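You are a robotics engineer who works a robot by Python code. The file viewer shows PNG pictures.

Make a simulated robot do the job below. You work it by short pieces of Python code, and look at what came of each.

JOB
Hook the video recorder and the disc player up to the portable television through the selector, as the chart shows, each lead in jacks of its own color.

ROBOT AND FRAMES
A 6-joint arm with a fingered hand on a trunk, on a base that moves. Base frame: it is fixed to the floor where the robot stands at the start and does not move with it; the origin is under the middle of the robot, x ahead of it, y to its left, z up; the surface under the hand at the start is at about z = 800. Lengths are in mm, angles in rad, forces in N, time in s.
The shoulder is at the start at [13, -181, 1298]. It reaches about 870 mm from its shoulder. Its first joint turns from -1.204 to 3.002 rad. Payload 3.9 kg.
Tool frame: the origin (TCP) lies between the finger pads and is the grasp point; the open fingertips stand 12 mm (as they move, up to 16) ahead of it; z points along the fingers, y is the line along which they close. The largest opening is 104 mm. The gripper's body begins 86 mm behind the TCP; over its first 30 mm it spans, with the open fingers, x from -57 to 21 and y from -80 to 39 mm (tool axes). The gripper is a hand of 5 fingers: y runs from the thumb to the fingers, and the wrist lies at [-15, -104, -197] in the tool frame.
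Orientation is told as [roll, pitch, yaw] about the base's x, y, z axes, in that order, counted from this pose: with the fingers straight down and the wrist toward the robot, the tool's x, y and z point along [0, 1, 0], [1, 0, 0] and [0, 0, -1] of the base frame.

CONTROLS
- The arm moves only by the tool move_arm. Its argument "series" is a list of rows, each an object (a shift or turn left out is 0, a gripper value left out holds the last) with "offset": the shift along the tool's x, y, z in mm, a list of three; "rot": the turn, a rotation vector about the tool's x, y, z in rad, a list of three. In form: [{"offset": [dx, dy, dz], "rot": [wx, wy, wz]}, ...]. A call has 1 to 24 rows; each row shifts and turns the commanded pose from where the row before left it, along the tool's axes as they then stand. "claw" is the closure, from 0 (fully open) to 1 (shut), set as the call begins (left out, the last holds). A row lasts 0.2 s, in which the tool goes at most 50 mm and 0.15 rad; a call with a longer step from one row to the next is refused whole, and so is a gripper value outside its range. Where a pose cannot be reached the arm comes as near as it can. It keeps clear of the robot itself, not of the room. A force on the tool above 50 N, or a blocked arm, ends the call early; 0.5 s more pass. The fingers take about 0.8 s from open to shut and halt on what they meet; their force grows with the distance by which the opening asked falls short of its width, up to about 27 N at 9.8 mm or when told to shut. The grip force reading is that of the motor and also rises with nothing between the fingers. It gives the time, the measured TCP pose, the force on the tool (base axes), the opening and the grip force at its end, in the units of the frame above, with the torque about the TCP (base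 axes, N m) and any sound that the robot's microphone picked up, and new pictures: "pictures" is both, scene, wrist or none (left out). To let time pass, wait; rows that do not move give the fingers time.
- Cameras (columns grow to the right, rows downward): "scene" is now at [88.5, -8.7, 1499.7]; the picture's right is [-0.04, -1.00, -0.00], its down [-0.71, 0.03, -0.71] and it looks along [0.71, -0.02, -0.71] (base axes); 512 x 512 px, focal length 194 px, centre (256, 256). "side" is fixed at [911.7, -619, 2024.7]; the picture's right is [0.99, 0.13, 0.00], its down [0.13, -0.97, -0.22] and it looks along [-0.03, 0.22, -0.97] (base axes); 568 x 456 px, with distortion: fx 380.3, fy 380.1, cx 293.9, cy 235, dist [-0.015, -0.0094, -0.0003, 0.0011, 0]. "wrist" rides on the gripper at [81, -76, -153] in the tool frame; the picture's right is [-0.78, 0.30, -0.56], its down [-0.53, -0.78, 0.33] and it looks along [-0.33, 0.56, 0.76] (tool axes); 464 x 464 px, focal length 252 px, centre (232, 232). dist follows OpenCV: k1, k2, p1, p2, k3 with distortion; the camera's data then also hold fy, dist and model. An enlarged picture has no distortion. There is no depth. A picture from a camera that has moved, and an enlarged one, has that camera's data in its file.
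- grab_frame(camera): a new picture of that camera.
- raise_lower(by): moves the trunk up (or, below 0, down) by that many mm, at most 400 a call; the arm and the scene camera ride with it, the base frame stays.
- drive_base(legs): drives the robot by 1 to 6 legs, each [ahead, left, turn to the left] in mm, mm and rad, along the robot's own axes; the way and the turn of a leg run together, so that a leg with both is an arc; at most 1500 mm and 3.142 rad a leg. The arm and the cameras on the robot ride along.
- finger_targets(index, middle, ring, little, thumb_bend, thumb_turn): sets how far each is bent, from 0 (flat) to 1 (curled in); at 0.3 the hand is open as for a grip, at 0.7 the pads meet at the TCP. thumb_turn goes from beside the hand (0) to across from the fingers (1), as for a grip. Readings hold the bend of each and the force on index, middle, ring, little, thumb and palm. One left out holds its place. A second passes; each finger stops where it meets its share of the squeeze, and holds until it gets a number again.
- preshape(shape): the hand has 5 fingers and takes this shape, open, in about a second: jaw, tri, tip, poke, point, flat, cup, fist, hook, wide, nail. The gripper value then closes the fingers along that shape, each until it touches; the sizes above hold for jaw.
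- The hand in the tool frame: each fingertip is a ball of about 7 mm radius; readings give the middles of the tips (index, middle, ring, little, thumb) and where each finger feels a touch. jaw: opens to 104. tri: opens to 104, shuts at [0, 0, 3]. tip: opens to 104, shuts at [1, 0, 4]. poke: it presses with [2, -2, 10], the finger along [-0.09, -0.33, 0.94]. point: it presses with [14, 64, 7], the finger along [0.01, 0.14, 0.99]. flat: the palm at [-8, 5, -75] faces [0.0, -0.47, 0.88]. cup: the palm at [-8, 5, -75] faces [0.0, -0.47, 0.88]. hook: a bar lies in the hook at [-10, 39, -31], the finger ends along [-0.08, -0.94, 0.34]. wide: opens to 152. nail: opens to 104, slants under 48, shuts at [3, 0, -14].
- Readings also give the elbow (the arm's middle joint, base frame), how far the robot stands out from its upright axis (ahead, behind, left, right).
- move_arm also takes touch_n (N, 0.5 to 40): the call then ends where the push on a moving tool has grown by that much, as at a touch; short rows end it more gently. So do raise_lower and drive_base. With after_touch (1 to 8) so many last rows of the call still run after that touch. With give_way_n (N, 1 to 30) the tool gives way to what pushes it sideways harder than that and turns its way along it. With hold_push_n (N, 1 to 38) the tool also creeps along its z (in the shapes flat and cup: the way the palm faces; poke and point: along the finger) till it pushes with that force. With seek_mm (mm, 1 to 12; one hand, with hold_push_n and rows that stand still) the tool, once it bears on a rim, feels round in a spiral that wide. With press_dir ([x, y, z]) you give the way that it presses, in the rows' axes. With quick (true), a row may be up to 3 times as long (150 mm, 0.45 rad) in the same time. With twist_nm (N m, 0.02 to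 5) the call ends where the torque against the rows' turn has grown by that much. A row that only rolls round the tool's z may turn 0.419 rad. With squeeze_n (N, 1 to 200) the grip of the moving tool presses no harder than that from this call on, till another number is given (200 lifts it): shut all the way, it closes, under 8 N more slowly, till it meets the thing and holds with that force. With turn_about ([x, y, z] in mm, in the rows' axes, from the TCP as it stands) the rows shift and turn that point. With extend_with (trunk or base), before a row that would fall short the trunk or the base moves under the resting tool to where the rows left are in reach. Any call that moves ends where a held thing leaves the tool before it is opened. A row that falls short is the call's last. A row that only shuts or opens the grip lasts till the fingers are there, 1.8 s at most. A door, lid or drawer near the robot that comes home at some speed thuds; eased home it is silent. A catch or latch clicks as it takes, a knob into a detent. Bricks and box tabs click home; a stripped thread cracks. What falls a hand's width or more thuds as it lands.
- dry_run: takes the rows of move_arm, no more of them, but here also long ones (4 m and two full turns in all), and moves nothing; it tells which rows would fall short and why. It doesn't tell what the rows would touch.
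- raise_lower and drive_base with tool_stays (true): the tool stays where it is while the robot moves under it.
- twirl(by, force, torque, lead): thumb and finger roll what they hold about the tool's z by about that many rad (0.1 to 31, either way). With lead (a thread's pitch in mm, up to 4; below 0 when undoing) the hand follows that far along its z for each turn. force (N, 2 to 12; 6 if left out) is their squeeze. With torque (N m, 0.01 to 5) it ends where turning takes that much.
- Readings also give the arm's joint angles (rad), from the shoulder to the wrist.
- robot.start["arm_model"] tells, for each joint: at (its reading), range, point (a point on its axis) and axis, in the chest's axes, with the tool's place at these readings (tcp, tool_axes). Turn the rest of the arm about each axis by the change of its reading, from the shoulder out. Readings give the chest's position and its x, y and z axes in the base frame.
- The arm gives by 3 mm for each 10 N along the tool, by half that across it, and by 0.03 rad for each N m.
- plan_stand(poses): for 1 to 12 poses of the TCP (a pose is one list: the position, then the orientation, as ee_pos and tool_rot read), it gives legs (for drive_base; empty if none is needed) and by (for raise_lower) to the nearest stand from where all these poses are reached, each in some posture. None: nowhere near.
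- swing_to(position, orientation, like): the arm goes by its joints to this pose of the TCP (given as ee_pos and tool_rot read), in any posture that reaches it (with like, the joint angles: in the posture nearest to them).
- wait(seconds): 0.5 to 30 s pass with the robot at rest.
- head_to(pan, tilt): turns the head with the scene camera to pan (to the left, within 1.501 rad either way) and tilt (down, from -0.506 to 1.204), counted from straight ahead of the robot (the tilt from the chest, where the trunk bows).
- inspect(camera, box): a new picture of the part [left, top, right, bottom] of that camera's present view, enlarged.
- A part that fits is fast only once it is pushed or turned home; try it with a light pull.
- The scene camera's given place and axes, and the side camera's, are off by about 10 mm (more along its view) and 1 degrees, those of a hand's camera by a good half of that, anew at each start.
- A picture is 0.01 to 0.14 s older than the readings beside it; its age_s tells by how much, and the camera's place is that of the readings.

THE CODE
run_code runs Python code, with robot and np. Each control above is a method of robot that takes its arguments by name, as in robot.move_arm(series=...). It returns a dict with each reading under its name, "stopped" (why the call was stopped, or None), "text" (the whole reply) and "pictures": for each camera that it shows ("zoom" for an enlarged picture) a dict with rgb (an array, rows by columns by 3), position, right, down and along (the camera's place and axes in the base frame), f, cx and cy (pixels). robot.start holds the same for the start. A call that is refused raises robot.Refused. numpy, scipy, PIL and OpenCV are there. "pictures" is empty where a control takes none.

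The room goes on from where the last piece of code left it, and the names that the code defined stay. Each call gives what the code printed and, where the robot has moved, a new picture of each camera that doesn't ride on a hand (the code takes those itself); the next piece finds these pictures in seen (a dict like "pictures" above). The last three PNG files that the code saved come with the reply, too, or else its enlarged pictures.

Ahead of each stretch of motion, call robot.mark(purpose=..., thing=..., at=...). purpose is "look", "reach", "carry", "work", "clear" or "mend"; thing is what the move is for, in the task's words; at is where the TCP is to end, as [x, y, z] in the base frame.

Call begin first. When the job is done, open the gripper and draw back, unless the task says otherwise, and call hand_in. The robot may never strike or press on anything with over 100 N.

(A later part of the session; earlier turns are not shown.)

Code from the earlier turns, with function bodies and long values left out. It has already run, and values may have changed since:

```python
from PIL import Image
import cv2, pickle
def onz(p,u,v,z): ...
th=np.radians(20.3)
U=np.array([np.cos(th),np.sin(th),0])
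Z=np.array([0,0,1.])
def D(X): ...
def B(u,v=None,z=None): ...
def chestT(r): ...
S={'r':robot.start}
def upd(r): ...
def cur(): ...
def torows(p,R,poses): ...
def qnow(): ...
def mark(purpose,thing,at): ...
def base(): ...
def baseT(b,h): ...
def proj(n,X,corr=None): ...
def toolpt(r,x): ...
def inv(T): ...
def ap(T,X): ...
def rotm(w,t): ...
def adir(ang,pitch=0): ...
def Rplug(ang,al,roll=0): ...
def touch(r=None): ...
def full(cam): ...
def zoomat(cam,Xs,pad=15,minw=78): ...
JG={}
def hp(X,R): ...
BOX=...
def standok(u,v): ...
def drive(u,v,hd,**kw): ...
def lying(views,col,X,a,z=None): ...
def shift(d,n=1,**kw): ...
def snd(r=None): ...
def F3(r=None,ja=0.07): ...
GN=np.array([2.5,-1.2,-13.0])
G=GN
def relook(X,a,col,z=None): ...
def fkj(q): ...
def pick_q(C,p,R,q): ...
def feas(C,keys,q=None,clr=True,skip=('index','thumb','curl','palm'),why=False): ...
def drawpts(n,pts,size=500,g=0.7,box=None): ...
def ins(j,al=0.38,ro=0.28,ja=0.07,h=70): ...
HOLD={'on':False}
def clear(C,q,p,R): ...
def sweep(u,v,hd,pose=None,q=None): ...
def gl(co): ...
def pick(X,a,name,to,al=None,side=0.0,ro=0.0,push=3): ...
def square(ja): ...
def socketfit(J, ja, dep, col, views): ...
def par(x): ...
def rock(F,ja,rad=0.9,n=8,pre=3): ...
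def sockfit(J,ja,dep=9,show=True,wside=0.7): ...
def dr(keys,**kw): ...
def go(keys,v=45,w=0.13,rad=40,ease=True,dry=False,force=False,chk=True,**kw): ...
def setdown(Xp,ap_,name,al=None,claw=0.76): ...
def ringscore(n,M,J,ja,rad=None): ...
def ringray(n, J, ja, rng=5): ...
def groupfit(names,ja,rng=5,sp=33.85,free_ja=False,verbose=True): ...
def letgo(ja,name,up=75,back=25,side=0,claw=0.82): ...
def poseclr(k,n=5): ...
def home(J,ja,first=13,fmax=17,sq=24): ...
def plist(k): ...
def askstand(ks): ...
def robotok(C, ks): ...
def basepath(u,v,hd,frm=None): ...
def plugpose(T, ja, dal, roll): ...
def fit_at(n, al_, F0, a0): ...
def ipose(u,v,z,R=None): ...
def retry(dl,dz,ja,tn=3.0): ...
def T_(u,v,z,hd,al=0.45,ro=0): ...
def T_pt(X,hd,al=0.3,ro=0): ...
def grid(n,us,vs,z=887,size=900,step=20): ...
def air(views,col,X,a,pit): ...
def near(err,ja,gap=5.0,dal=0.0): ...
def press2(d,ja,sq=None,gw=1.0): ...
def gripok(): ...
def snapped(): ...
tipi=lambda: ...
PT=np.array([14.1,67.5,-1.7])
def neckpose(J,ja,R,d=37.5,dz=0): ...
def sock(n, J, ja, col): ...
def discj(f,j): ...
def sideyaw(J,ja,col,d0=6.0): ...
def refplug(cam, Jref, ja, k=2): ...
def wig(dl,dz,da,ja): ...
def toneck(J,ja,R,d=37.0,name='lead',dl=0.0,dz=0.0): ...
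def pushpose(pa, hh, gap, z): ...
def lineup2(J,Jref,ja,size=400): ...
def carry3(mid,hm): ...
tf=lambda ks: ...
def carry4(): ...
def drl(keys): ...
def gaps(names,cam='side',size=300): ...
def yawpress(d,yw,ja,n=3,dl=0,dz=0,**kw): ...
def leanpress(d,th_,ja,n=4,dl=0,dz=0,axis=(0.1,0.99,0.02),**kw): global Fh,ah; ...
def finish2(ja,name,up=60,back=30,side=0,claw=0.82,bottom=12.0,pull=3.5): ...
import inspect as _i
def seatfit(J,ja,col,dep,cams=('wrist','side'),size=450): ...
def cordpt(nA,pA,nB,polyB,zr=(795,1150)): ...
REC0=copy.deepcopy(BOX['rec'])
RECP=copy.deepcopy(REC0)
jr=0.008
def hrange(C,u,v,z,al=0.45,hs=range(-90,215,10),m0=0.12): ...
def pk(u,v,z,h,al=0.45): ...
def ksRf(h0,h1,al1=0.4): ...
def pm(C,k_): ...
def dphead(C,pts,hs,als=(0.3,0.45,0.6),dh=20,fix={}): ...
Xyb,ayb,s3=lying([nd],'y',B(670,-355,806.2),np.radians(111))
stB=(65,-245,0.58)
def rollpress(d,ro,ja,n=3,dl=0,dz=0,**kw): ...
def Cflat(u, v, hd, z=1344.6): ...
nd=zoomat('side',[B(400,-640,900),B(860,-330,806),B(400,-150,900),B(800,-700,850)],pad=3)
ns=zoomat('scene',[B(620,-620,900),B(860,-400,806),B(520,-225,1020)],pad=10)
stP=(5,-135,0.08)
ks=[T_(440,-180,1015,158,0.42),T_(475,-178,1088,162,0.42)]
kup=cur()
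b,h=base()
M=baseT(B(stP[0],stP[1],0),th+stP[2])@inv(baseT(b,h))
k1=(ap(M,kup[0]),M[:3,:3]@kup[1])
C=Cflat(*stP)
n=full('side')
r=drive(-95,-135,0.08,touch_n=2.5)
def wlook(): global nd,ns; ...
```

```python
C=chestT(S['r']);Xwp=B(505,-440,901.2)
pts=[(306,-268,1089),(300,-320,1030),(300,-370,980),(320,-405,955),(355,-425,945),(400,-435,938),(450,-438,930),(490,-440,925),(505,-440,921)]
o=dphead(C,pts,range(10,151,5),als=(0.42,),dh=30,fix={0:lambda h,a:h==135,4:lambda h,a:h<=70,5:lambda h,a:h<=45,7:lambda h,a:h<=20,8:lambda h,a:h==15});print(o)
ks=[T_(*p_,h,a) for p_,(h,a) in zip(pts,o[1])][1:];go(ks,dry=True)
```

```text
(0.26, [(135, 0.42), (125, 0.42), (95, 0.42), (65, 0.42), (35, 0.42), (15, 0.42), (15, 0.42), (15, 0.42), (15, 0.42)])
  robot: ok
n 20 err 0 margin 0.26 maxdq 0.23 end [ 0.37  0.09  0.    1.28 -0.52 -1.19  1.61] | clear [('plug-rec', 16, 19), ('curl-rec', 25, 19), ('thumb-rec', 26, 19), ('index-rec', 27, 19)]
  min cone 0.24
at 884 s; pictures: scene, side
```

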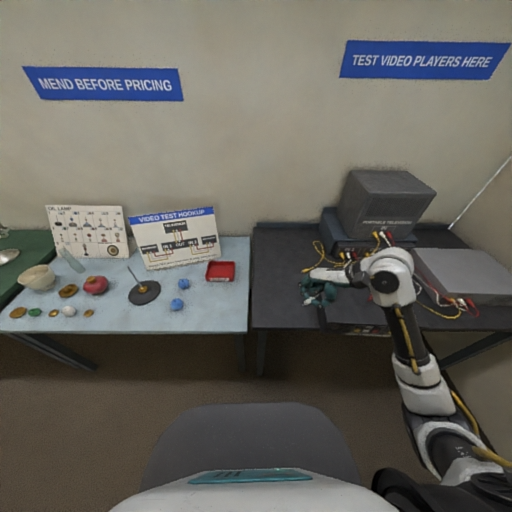

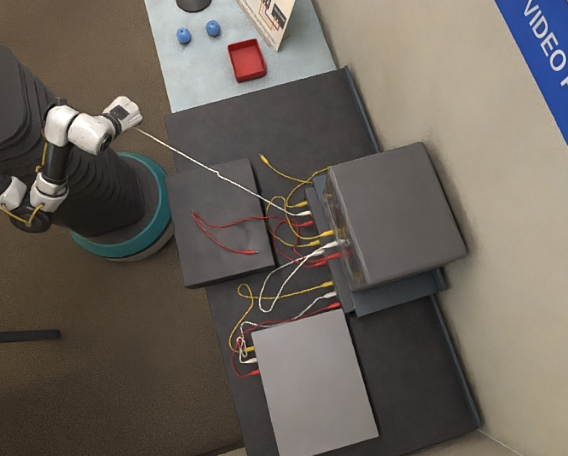

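```python
mark('carry','white lead',Xwp)
r=go(ks[:4],v=28,w=0.12,rad=30);print(r['finger forces'],r['force'],snd());wlook();im1=np.asarray(Image.open('a1.png'))
if r['finger forces'][0]>3 and np.linalg.norm(r['force'])<2.5:
    r=go(ks[4:],v=22,w=0.1,rad=30);print(r['finger forces'],r['force'],snd());wlook()
    Image.fromarray(np.vstack([im1,np.asarray(Image.open('a1.png'))])).save('a1.png')
```

```text
[9.5, 0.0, 0.1, 0.0, 10.1, 0.0] [0.5, -0.1, -0.2] []
[9.2, 0.0, 0.0, 0.0, 9.7, 0.0] [0.1, 0.6, 0.3] []
at 891 s; pictures: scene, side, a1.png
```

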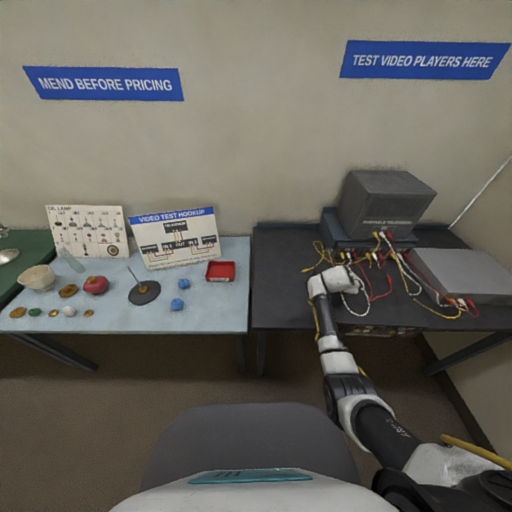

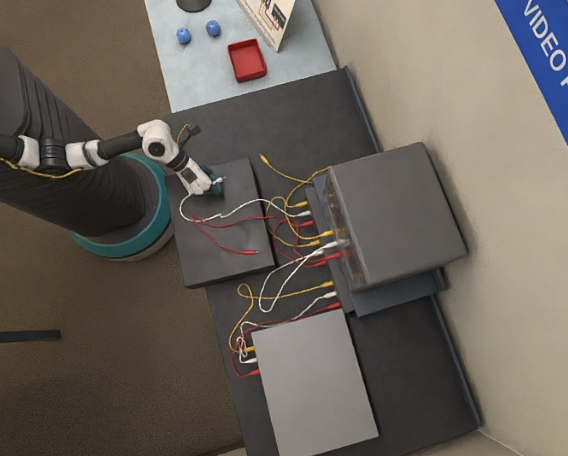

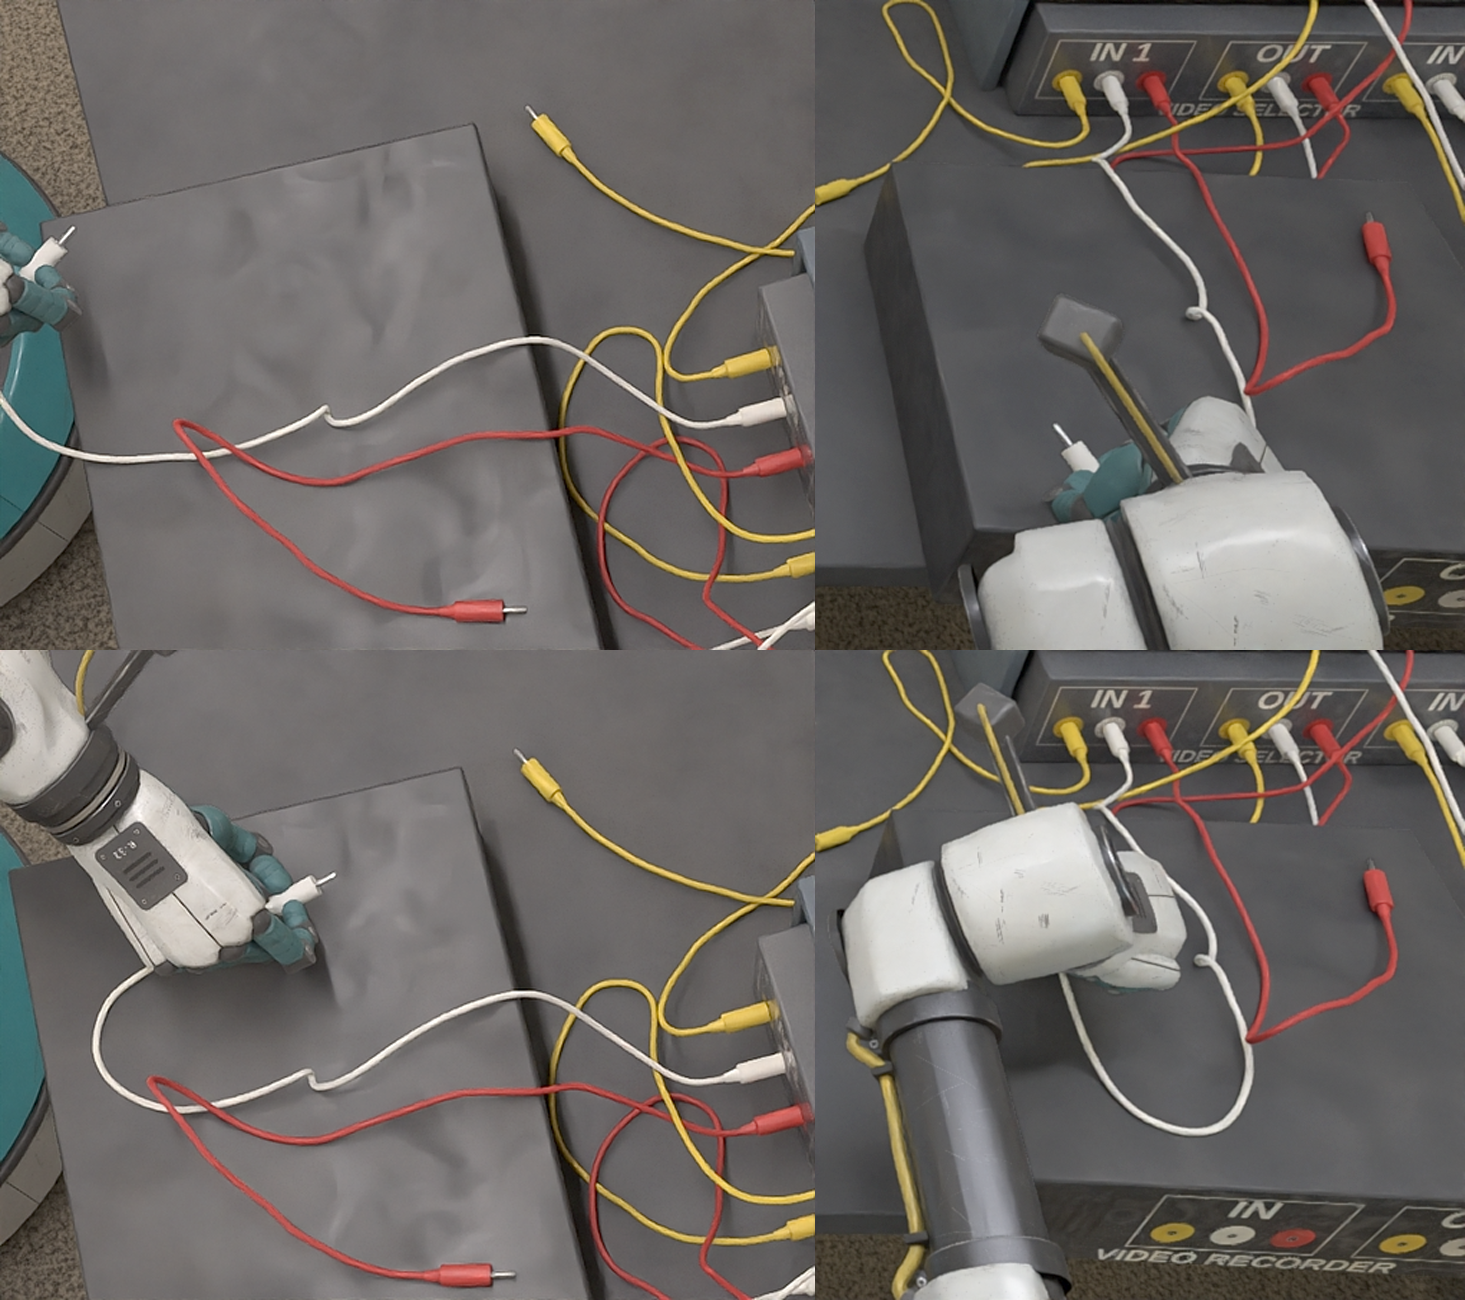

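```python
R=Rplug(np.radians(15),0.42);r=go([hp(Xwp+Z*6,R)],v=12,rad=8,force=True);r=shift(-Z*9,3,touch_n=2.0);print('down',D(toolpt(r,GN)).round(1),r['force'],touch())
mark('clear','white lead',Xwp+Z*70);r=upd(robot.move_arm(series=[{}]*3,claw=0.76));HOLD['on']=False;print(r['finger_gap'],r['finger forces'])
n=zoomat('wrist',[Xwp],pad=60);Image.fromarray(drawpts(n,[],500)).save('a1.png')
```

```text
STOPPED stopped in row 3: the force on the tool changed by as much as was asked; th
down [ 505.4 -439.1  903.9] [-0.1, 0.8, 0.2] ['touch: [[3.9, 4.8, -11.0], -, -, -, [3.8, -7.4, -11.3]]']
25.3 [0.0, 0.1, 0.0, 0.1, 0.0, 0.0]
at 894 s; pictures: scene, side, a1.png
```

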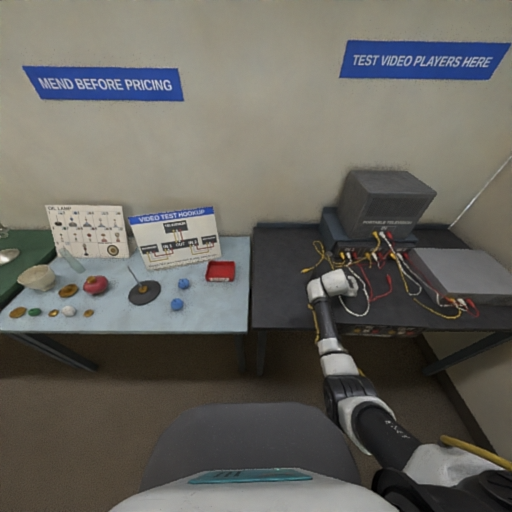

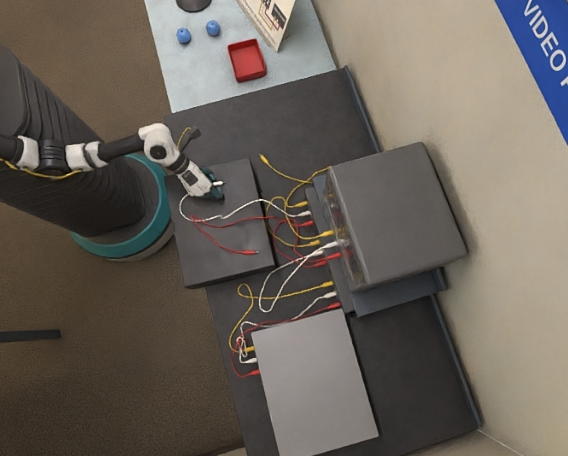

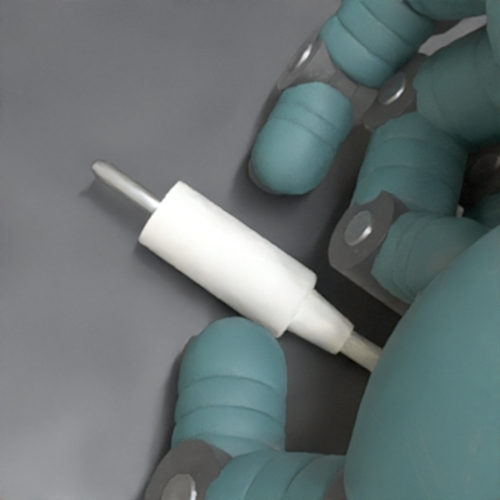

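```python
p,R=cur();r=go([(p+Z*25,R),(p+Z*85,R)],v=22,rad=10,claw=0.79);print(snd())
nd=zoomat('side',[B(350,-700,900),B(760,-330,806)],pad=6);Image.fromarray(drawpts(nd,[],700)).save('a2.png')
Xwp,awp=relook(Xwp,np.radians(5),'w')
print(sweep(*stB),basepath(*stB))
```

```text
[]
plug [ 504.9 -437.7  901.2] 1.7 shift [0.1 2.3 0. ] score 274
(92, ('curl', 'rec'), np.float64(0.0)) (312, 294)
at 896 s; pictures: scene, side, a2.png, a1.png
```

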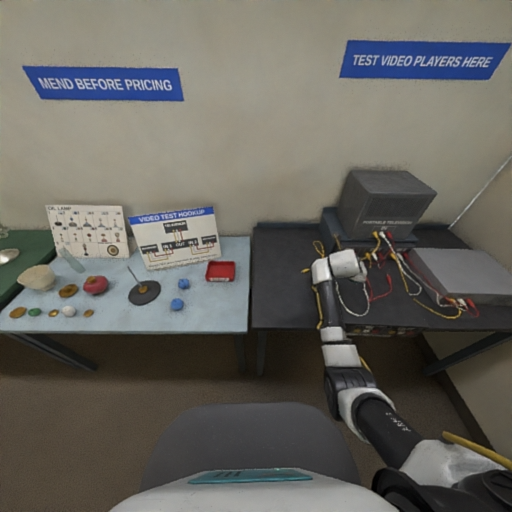

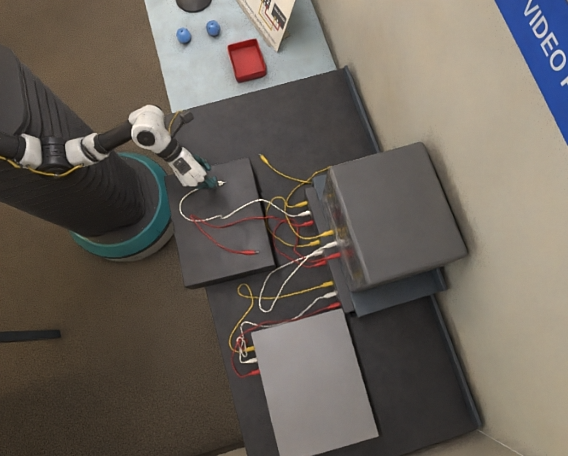

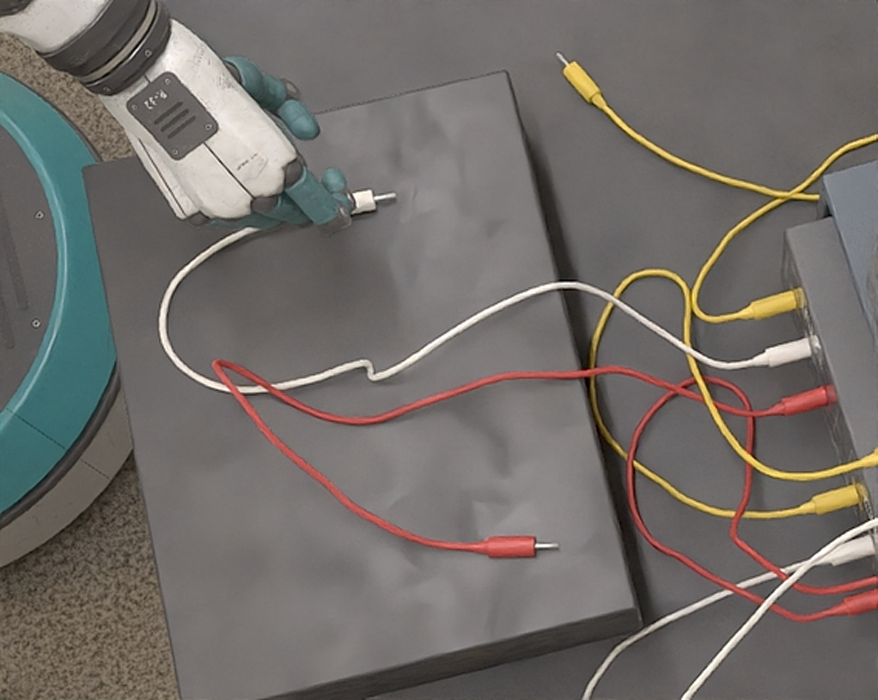

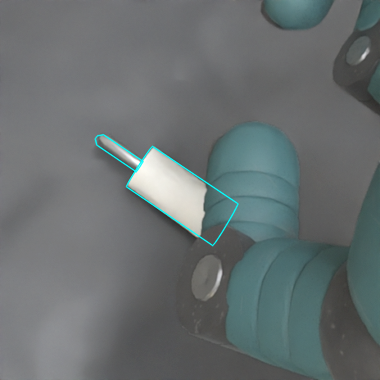

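```python
mark('reach','yellow lead',Xyb)
r=drive(63,-246,0.56);print(D(toolpt(r,GN)).round())
nd=zoomat('side',[Xyb],pad=10);Xyb,ayb,s=lying([nd],'y',Xyb,ayb);print(D(Xyb).round(1),np.degrees(ayb),s)
for h_ in (120,125,130,135,140):
    for al in (0.35,0.42):
        k_=hp(Xyb+adir(ayb)*2,Rplug(np.radians(h_),al));print(h_,al,poseclr(k_,7))
```

```text
base [  64. -252.] 0.564 None
[ 731. -254.  987.]
[ 666.9 -349.6  806.2] 117.23015058789227 427.65299980183096
120 0.35 (np.float64(0.87), [('thumb-rec', -4), ('neck-rec', 0), ('thumb-desk', 5), ('curl-desk', 6), ('index-desk', 6), ('wrist-rec', 17), ('palm-rec', 20)])
120 0.42 (np.float64(0.81), [('thumb-rec', -2), ('neck-rec', -2), ('curl-desk', 3), ('thumb-desk', 5), ('index-desk', 5), ('wrist-rec', 10), ('palm-rec', 20)])
125 0.35 (np.float64(0.81), [('thumb-rec', -1), ('neck-rec', 3), ('thumb-desk', 5), ('curl-desk', 6), ('index-desk', 6), ('wrist-rec', 16), ('palm-rec', 23)])
125 0.42 (np.float64(0.73), [('thumb-rec', 0), ('neck-rec', 1), ('curl-desk', 3), ('thumb-desk', 5), ('index-desk', 5), ('wrist-rec', 9), ('palm-rec', 24)])
130 0.35 (np.float64(0.74), [('thumb-rec', 1), ('thumb-desk', 5), ('curl-desk', 6), ('index-desk', 6), ('neck-rec', 7), ('wrist-rec', 17), ('palm-rec', 26)])
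130 0.42 (np.float64(0.65), [('thumb-rec', 2), ('curl-desk', 3), ('thumb-desk', 5), ('index-desk', 5), ('neck-rec', 7), ('wrist-rec', 11), ('palm-desk', 25)])
135 0.35 (np.float64(0.66), [('thumb-rec', 4), ('thumb-desk', 5), ('curl-desk', 6), ('index-desk', 6), ('neck-rec', 13), ('wrist-rec', 19), ('palm-desk', 29)])
135 0.42 (np.float64(0.54), [('curl-desk', 3), ('thumb-rec', 4), ('thumb-desk', 5), ('index-desk', 5), ('neck-rec', 14), ('wrist-rec', 15), ('palm-desk', 25)])
140 0.35 (np.float64(0.56), [('thumb-desk', 5), ('curl-desk', 6), ('index-desk', 6), ('thumb-rec', 6), ('neck-rec', 19), ('wrist-rec', 23), ('palm-desk', 29)])
140 0.42 (np.float64(0.41), [('curl-desk', 3), ('thumb-desk', 5), ('index-desk', 5), ('thumb-rec', 7), ('wrist-rec', 20), ('neck-rec', 21), ('palm-desk', 25)])
at 898 s; pictures: scene, side, 2488_zoom.png
```

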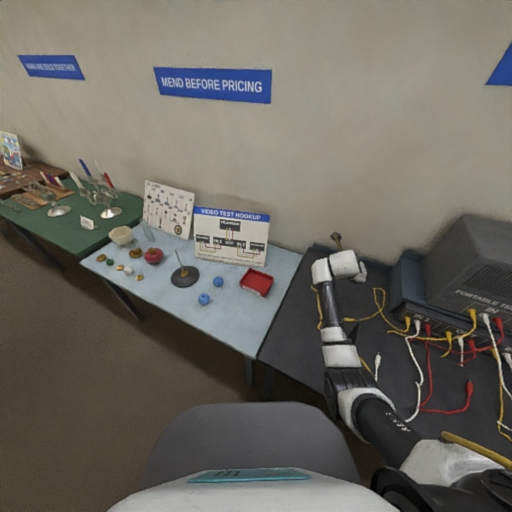

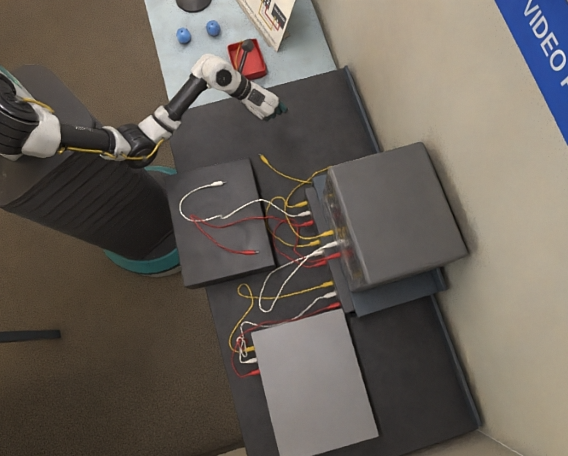

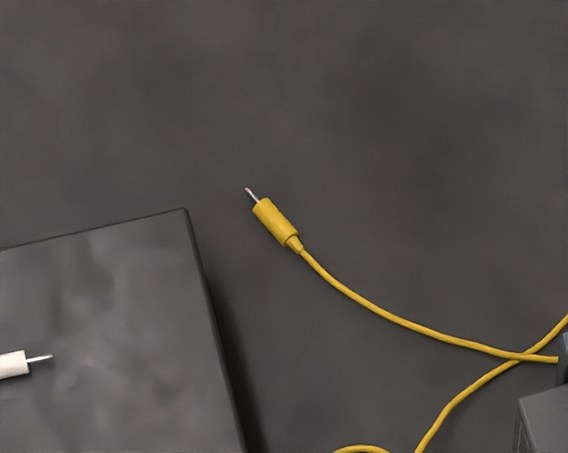

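```python
hY=np.radians(135);RY=Rplug(hY,0.35,0.1);Xg=Xyb+adir(ayb)*2.5
print(poseclr(hp(Xg,RY),10))
ks=[T_(700,-300,985,90,0.42),hp(Xg+Z*110+U*8,RY),hp(Xg+Z*35+U*2,RY)];go(ks,dry=True)
C=chestT(S['r']);q2=pick_q(C,*hp(Xg,RY),qnow());x,Rx,pts,axs,fe=fkj(q2);print([D(C[:3,:3]@v_+C[:3,3]).round() for v_ in (pts[2],fe,pts[4])],[(k[0],int(d)) for k,d in clear(C,q2,*hp(Xg,RY)).items() if k[1]=='rec' and d<120])
```

```text
(np.float64(0.62), [('index-desk', 3), ('curl-desk', 4), ('thumb-rec', 5), ('thumb-desk', 9), ('neck-rec', 23), ('palm-desk', 26), ('wrist-rec', 34), ('palm-rec', 39), ('curl-rec', 42), ('strut-rec', 45)])
  robot: ok
n 15 err 0 margin 0.53 maxdq 0.2 end [ 0.31  0.59  0.    1.14  1.11 -1.17 -0.46] | clear [('thumb-rec', 7, 14)]
  min cone 0.36
[array([ 365., -474., 1092.]), array([ 654., -413., 1017.]), array([ 661., -464.,  983.])] [('fore', 79), ('wrist', 34), ('neck', 23), ('cam', 57), ('strut', 45), ('palm', 39), ('thumb', 5), ('curl', 42), ('index', 61)]
at 898 s; pictures: scene, side
```

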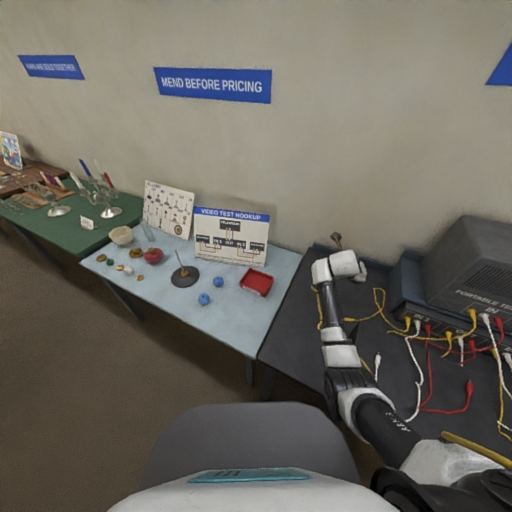

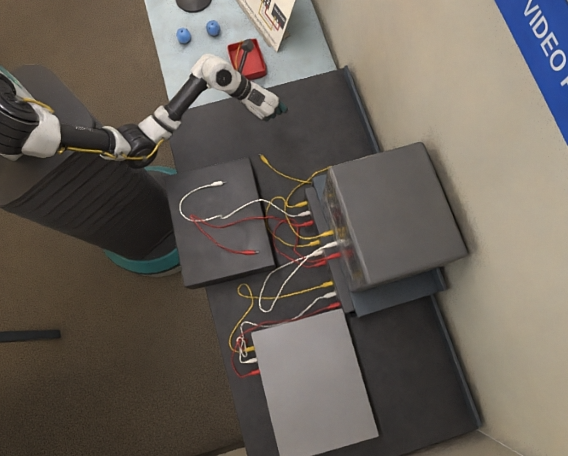

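```python
hY=np.radians(139);RY=Rplug(hY,0.35,0.1)
r=go([T_(700,-300,985,90,0.42),hp(Xg+Z*115+U*8,RY)],v=40,claw=0.78)
r=go([hp(Xg+Z*32+U*3,RY)],v=10,touch_n=3.0,force=True);print(r['force'],touch())
Xyb,ayb=relook(Xyb,ayb,'y');im=np.asarray(Image.open('a1.png'))
n=full('wrist');Image.fromarray(np.hstack([cv2.resize(im,(600,600)),drawpts(n,[],600)])).save('a1.png')
```

```text
[-0.4, 0.8, -0.1] []
plug [ 669.3 -350.7  806.2] 117.8 shift [-2.1 -1.6  0. ] score 266
at 905 s; pictures: scene, side, a1.png
```

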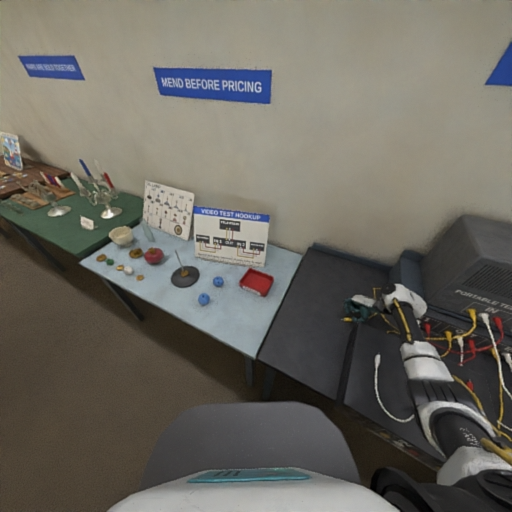

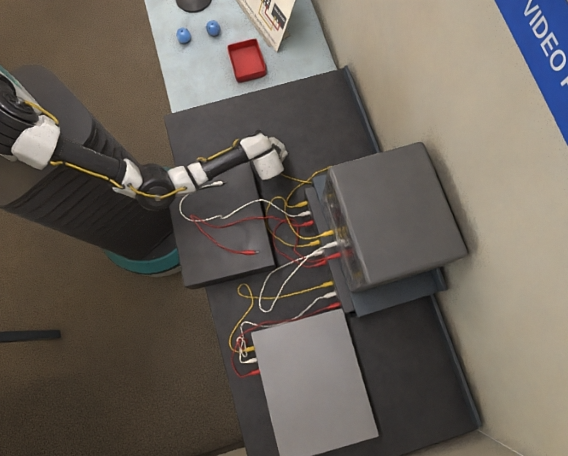

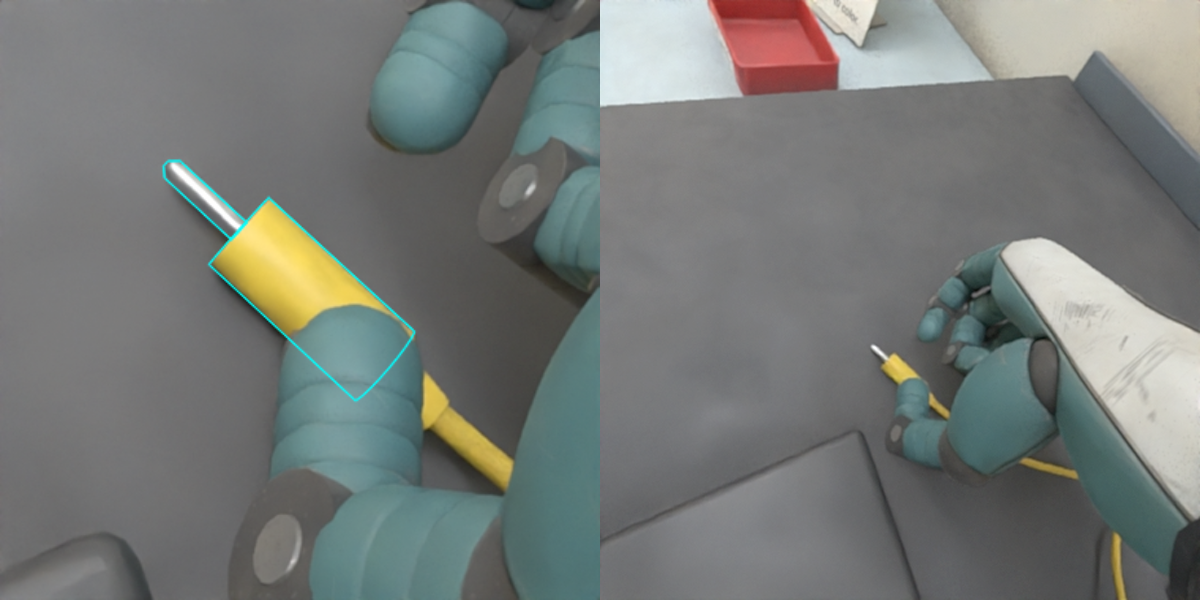

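```python
Xyp=B(610,-225,806.2)
ok=pick(Xyb+adir(ayb)*3.0,np.radians(135),'yellow lead',Xyp,al=0.37,ro=0.05);print(ok)
```

```text
down G [ 668.  -346.7  806.8] [ 0.9 -1.   0.6] [-0.6, 0.1, 0.6] ['touch: [[-3.1, 21.4, -8.1], -, -, -, -]']
shut G [ 667.9 -347.4  807.5] gap 7.2 [7.0, 0.0, 0.1, 0.1, 6.3, 0.1] ['touch: [[3.0, 6.6, -10.6], -, -, -, [1.5, -8.5, -14.1]]'] [-0.1, -0.5, 2.7]
lifted [9.2, 0.0, 0.0, 0.0, 9.0, 0.0] ['touch: [[5.0, 3.5, -12.2], -, -, -, [3.2, -6.8, -13.3]]']
held [18.0]: ahead 14.1 off [-1.1 -0.7  3. ] al 19.7 yaw -0.3
True
at 911 s; pictures: scene, side, a1.png
```

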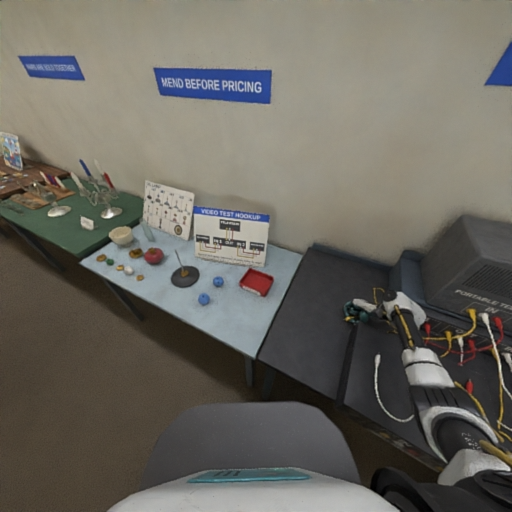

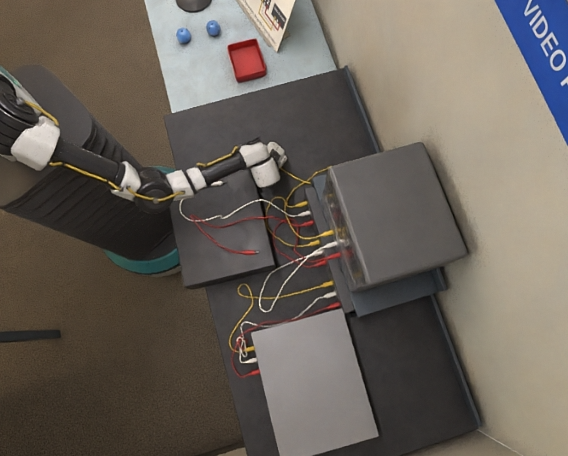

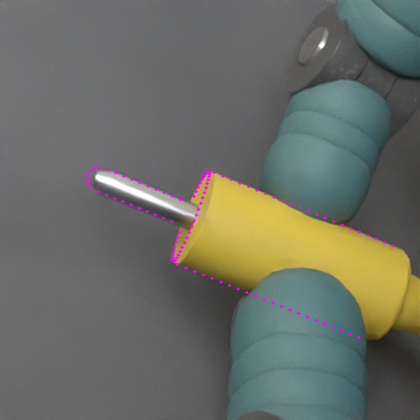

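```python
aY=np.radians(95);RYp=Rplug(aY,0.37)
ks=[T_(668,-315,845,130,0.37,0.03),T_(635,-260,845,110,0.37),hp(Xyp+Z*20,RYp),hp(Xyp+Z*6,RYp)];go(ks,dry=True)
r=go(ks,v=22,w=0.1,rad=20);print(r['finger forces'],r['force'],snd())
nd=zoomat('side',[B(560,-200,806),B(900,-560,806)],pad=6);ns=zoomat('scene',[B(560,-200,806),B(900,-560,806),B(640,-560,900)],pad=10)
Image.fromarray(np.hstack([drawpts(nd,[],650),drawpts(ns,[],650)])).save('a1.png')
```

```text
robot: ok
n 7 err 0 margin 0.54 maxdq 0.25 end [ 0.02  0.14  0.    1.5   0.13 -0.8   0.59] | clear [('plug-desk', 1, 6), ('thumb-rec', 7, 0), ('curl-desk', 11, 6), ('thumb-desk', 11, 6), ('index-desk', 11, 6)]
  min cone 0.33
[9.2, 0.0, 0.0, 0.0, 8.9, 0.0] [0.1, 0.0, -0.6] []
at 913 s; pictures: scene, side, a1.png
```

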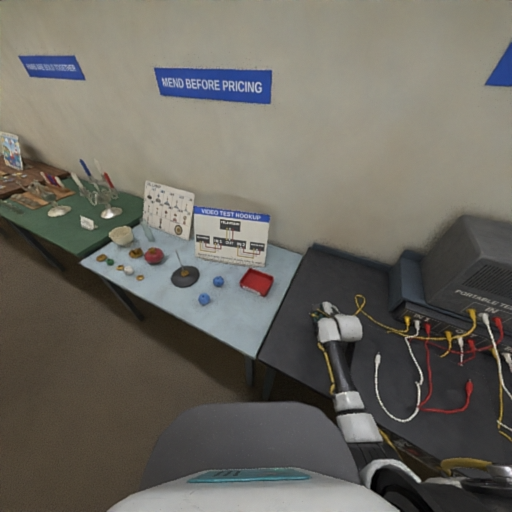

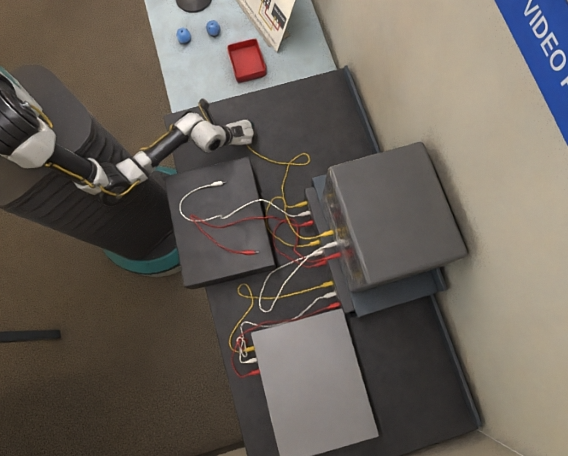

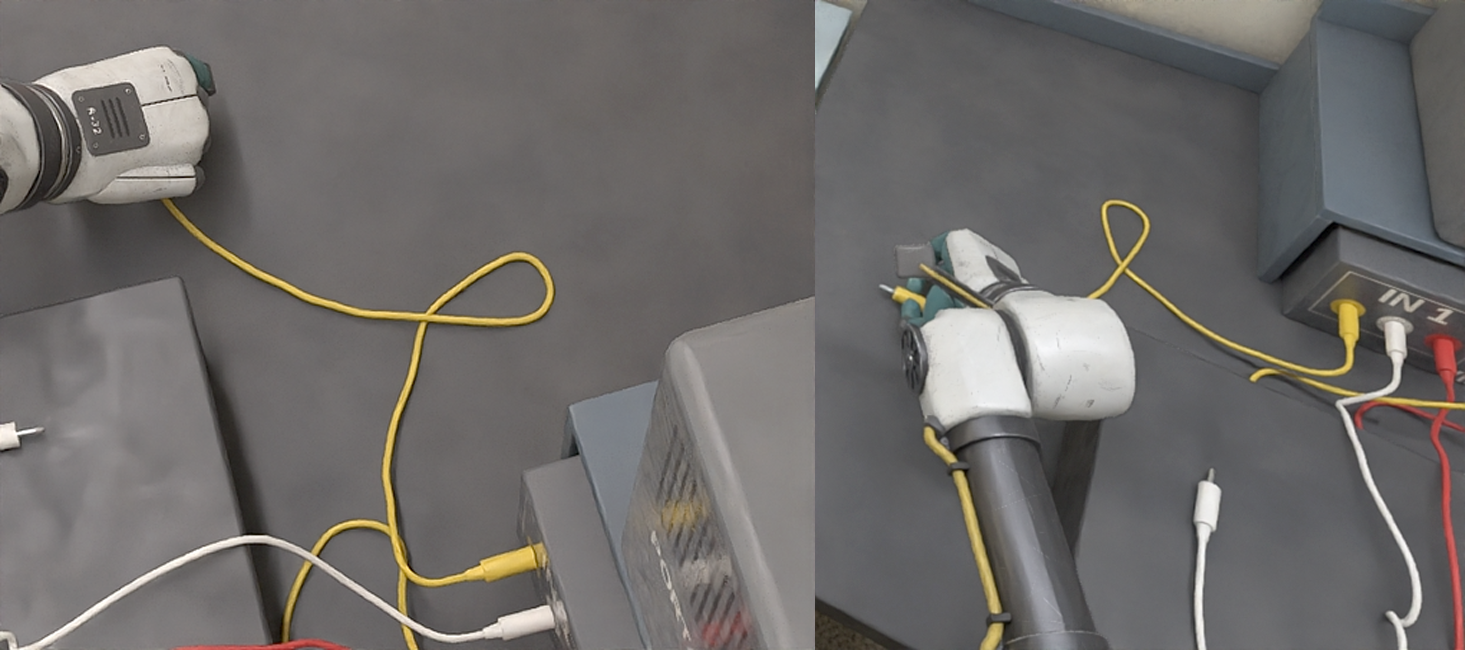

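```python
r=shift(-Z*9,3,touch_n=2.0);print('down',D(toolpt(r,GN)).round(1),r['force'])
mark('clear','yellow lead',Xyp+Z*120);r=upd(robot.move_arm(series=[{}]*3,claw=0.76));HOLD['on']=False;print(r['finger_gap'],r['finger forces'])
p,R=cur();r=go([(p+Z*25,R),(p+Z*150,R)],v=35,rad=10);print(snd())
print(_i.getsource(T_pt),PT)
ns=zoomat('scene',[B(351,-370,800),B(351,-728,895)],pad=10);Image.fromarray(drawpts(ns,[],700)).save('a1.png')
```

```text
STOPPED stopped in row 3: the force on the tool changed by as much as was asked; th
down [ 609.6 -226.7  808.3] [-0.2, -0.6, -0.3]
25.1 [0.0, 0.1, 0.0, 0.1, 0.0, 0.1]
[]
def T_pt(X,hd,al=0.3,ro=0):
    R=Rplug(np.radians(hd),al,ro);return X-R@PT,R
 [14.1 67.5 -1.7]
at 919 s; pictures: scene, side, a1.png
```

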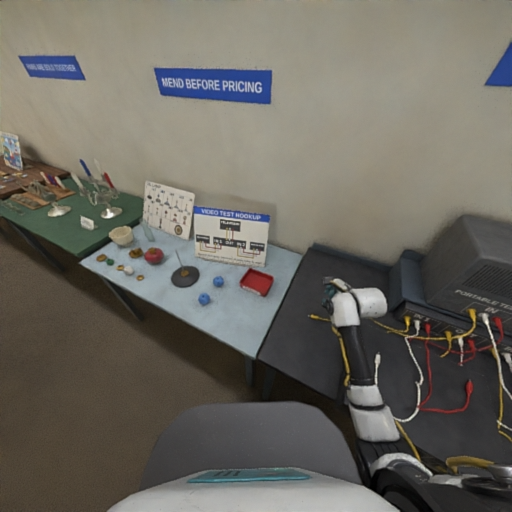

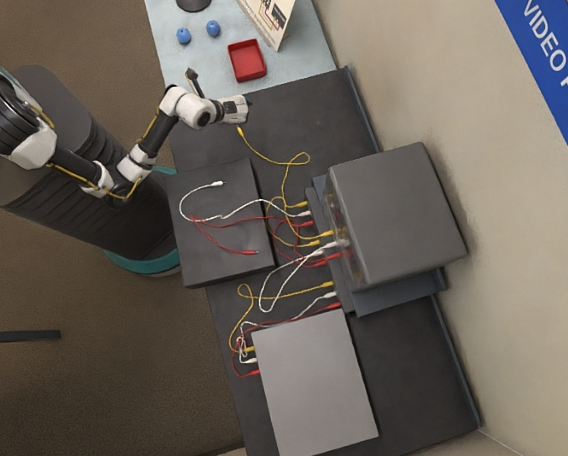

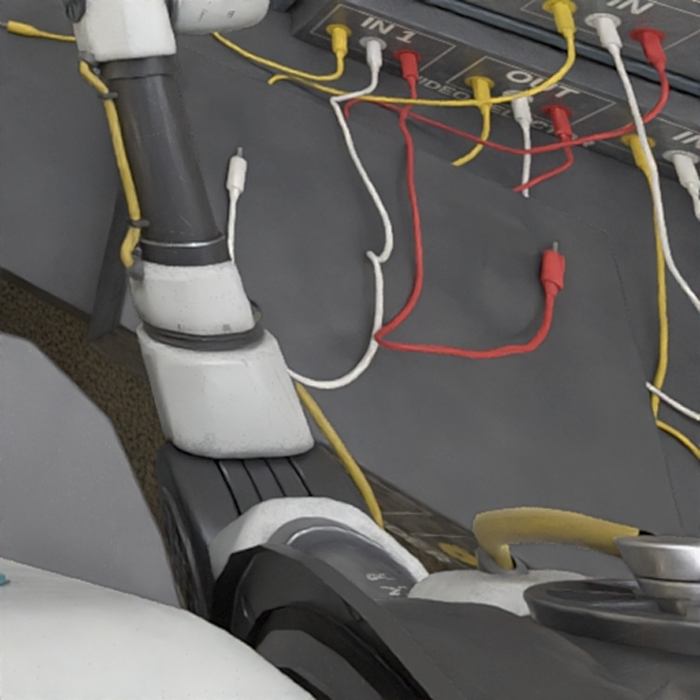

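```python
nd=zoomat('side',[Xyp],pad=10);Xyp,ayp,s=lying([nd],'y',Xyp,np.radians(95));print(D(Xyp).round(1),np.degrees(ayp).round(),s)
push=[T_(320,-549,960,0,0.33),T_(325,-549,850,0,0.33),T_(390,-549,850,0,0.33),T_(440,-549,850,0,0.33)]
tasks={'insR':ins('rR',0.42,-0.0,jr,130),'insW':ins('rW',0.42,-0.35,jr,130),'insY':ins('rY',0.42,-0.35,jr,130),'pickR':pk(630,-680,901,-12),'pickW':pk(570,-438,901,2),'pickY':pk(*D(Xyp)[:2],806,np.degrees(ayp))}
out=[];BOX['rec']=RECP
try:
  for u in (-40,-10,20,50):
    for v in (-90,-130,-170,-210):
      if not standok(u,v): continue
      for hd in (-0.1,0.0,0.1,0.2):
        ms={k_:max((round(float(feas(Cflat(u,v,hd,z),t)[0]),2),z) for z in ((1270,1345) if k_.startswith('pick') else (1345,))) for k_,t in tasks.items()}
        ms['push']=(round(float(feas(Cflat(u,v,hd),push,clr=False)[0]),2),1345)
        out.append((min(m[0] for m in ms.values()),u,v,hd,ms))
finally: BOX['rec']=REC0
for o in sorted(out,key=lambda o:-o[0])[:8]: print(o)
```

```text
[ 605.9 -227.8  806.2] 105.0 437.40659205310163
(0.11, -40, -210, 0.2, {'insR': (0.12, 1345), 'insW': (0.5, 1345), 'insY': (0.48, 1345), 'pickR': (0.24, 1270), 'pickW': (0.4, 1345), 'pickY': (0.11, 1270), 'push': (0.26, 1345)})
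(0.11, -10, -170, 0.1, {'insR': (0.31, 1345), 'insW': (0.59, 1345), 'insY': (0.57, 1345), 'pickR': (0.23, 1270), 'pickW': (0.37, 1345), 'pickY': (0.11, 1270), 'push': (0.32, 1345)})
(0.11, -10, -210, 0.1, {'insR': (0.54, 1345), 'insW': (0.56, 1345), 'insY': (0.56, 1345), 'pickR': (0.37, 1270), 'pickW': (0.28, 1345), 'pickY': (0.11, 1270), 'push': (0.32, 1345)})
(0.11, 20, -210, 0.0, {'insR': (0.53, 1345), 'insW': (0.61, 1345), 'insY': (0.54, 1345), 'pickR': (0.47, 1270), 'pickW': (0.16, 1345), 'pickY': (0.11, 1270), 'push': (0.31, 1345)})
(0.11, 50, -210, 0.0, {'insR': (0.44, 1345), 'insW': (0.55, 1345), 'insY': (0.53, 1345), 'pickR': (0.51, 1270), 'pickW': (0.13, 1345), 'pickY': (0.11, 1270), 'push': (0.23, 1345)})
(0.1, -10, -210, 0.0, {'insR': (0.56, 1345), 'insW': (0.6, 1345), 'insY': (0.53, 1345), 'pickR': (0.16, 1270), 'pickW': (0.18, 1345), 'pickY': (0.1, 1270), 'push': (0.38, 1345)})
(0.1, 20, -130, 0.0, {'insR': (0.51, 1345), 'insW': (0.64, 1345), 'insY': (0.64, 1345), 'pickR': (0.17, 1270), 'pickW': (0.35, 1345), 'pickY': (0.1, 1270), 'push': (0.32, 1345)})
(0.1, 20, -170, 0.0, {'insR': (0.59, 1345), 'insW': (0.64, 1345), 'insY': (0.63, 1345), 'pickR': (0.35, 1270), 'pickW': (0.25, 1345), 'pickY': (0.1, 1270), 'push': (0.3, 1345)})
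at 919 s; pictures: 2522_zoom.png
```

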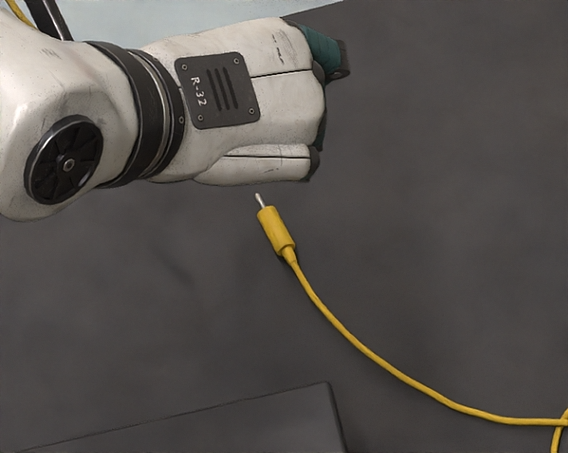

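```python
stP=(20,-180,0.05);print(sweep(*stP),basepath(*stP))
kp=T_(325,-549,852,0,0.33);mark('reach','video recorder',kp[0])
r=drive(*stP);print(D(toolpt(r,GN)).round())
ks=[T_(450,-470,990,30,0.35),T_(335,-545,975,0,0.33),T_(322,-549,900,0,0.33),kp];go(ks,dry=True)
print(drl(ks+[T_(440,-549,852,0,0.33)]))
```

```text
(65, ('curl', 'rec'), np.float64(0.5)) (310, 296)
base [  19. -178.] 0.062 None
[ 509. -416.  959.]
  robot: ok
n 13 err 0 margin 0.29 maxdq 0.15 end [-0.4   0.22  0.    1.89 -0.51 -1.32  1.94] | clear [('thumb-rec', 19, 12), ('index-rec', 20, 12)]
  min cone 0.4
ok
at 921 s; pictures: scene, side
```

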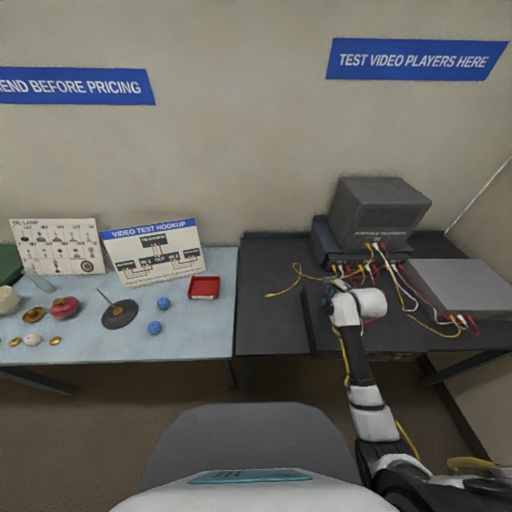

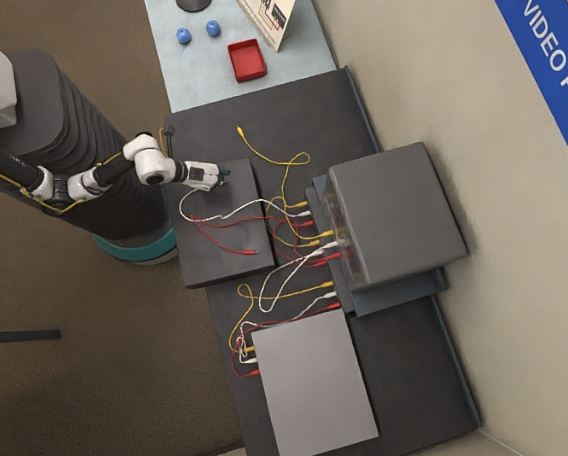

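```python
kp=T_(325,-557,852,1,0.33)
r=go([T_(450,-475,990,30,0.35),T_(335,-552,975,1,0.33),T_(322,-557,900,1,0.33),kp],v=40,claw=1.0,squeeze_n=10)
n=full('wrist');Image.fromarray(drawpts(n,proj(n,np.array([B(351,-370,895),B(353,-728,895),JG['rY']-U*94,JG['rW']-U*94,JG['rR']-U*94])),600)).save('a1.png')
mark('work','video recorder',kp[0]+U*110)
r=shift(U*28,7,touch_n=3.0);print(D(toolpt(r,GN)).round(1),F3(ja=0),touch(),r['finger forces'])
```

```text
STOPPED stopped in row 6: the force on the tool changed by as much as was asked; th
[ 342.2 -558.   851.3] [-1.9 -0.   0.1] [] [0.1, 0.0, 0.1, 0.1, 0.0, 0.0]
at 926 s; pictures: scene, side, a1.png
```

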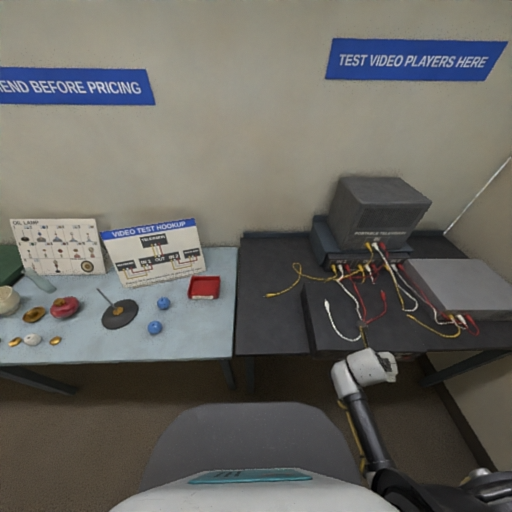

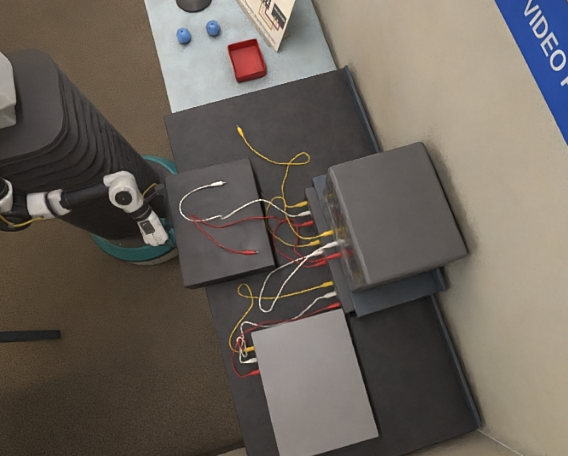

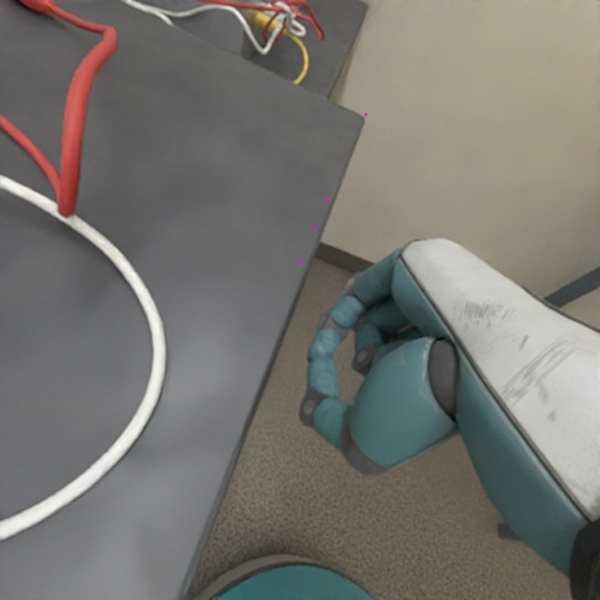

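```python
def pushrec(d,yaw=0.0,step=4.0,tn=None,hd=0.0):
    p0,R0_=cur();g0=toolpt(S['r'],GN);n=int(np.ceil(d/step));poses=[]
    for i in range(1,n+1):
        Q=rotm(Z,yaw*i/n);poses.append((g0+adir(hd)*d*i/n+Q@(p0-g0),Q@R0_))
    kw={} if tn is None else dict(touch_n=tn)
    r=upd(robot.move_arm(series=torows(p0,R0_,poses),**kw));print('push',D(toolpt(r,GN)).round(1),'F',F3(ja=0),r['moment'],r['finger forces'],snd(),bool(r['stopped']));return r
def reclook(size=800):
    global nd
    nd=zoomat('side',[B(350,-740,900),B(800,-330,806),B(350,-370,900),B(800,-760,850)],pad=4);Image.fromarray(drawpts(nd,[],size)).save('a1.png')
r=pushrec(48,0.02,hd=0.02);reclook()
```

```text
push [ 386.4 -556.3  850.8] F [-10.1  -0.5  -0.6] [0.02, -0.15, 0.02] [21.0, 0.1, 0.0, 0.1, 0.1, 0.1] [] False
at 929 s; pictures: scene, side, a1.png
```

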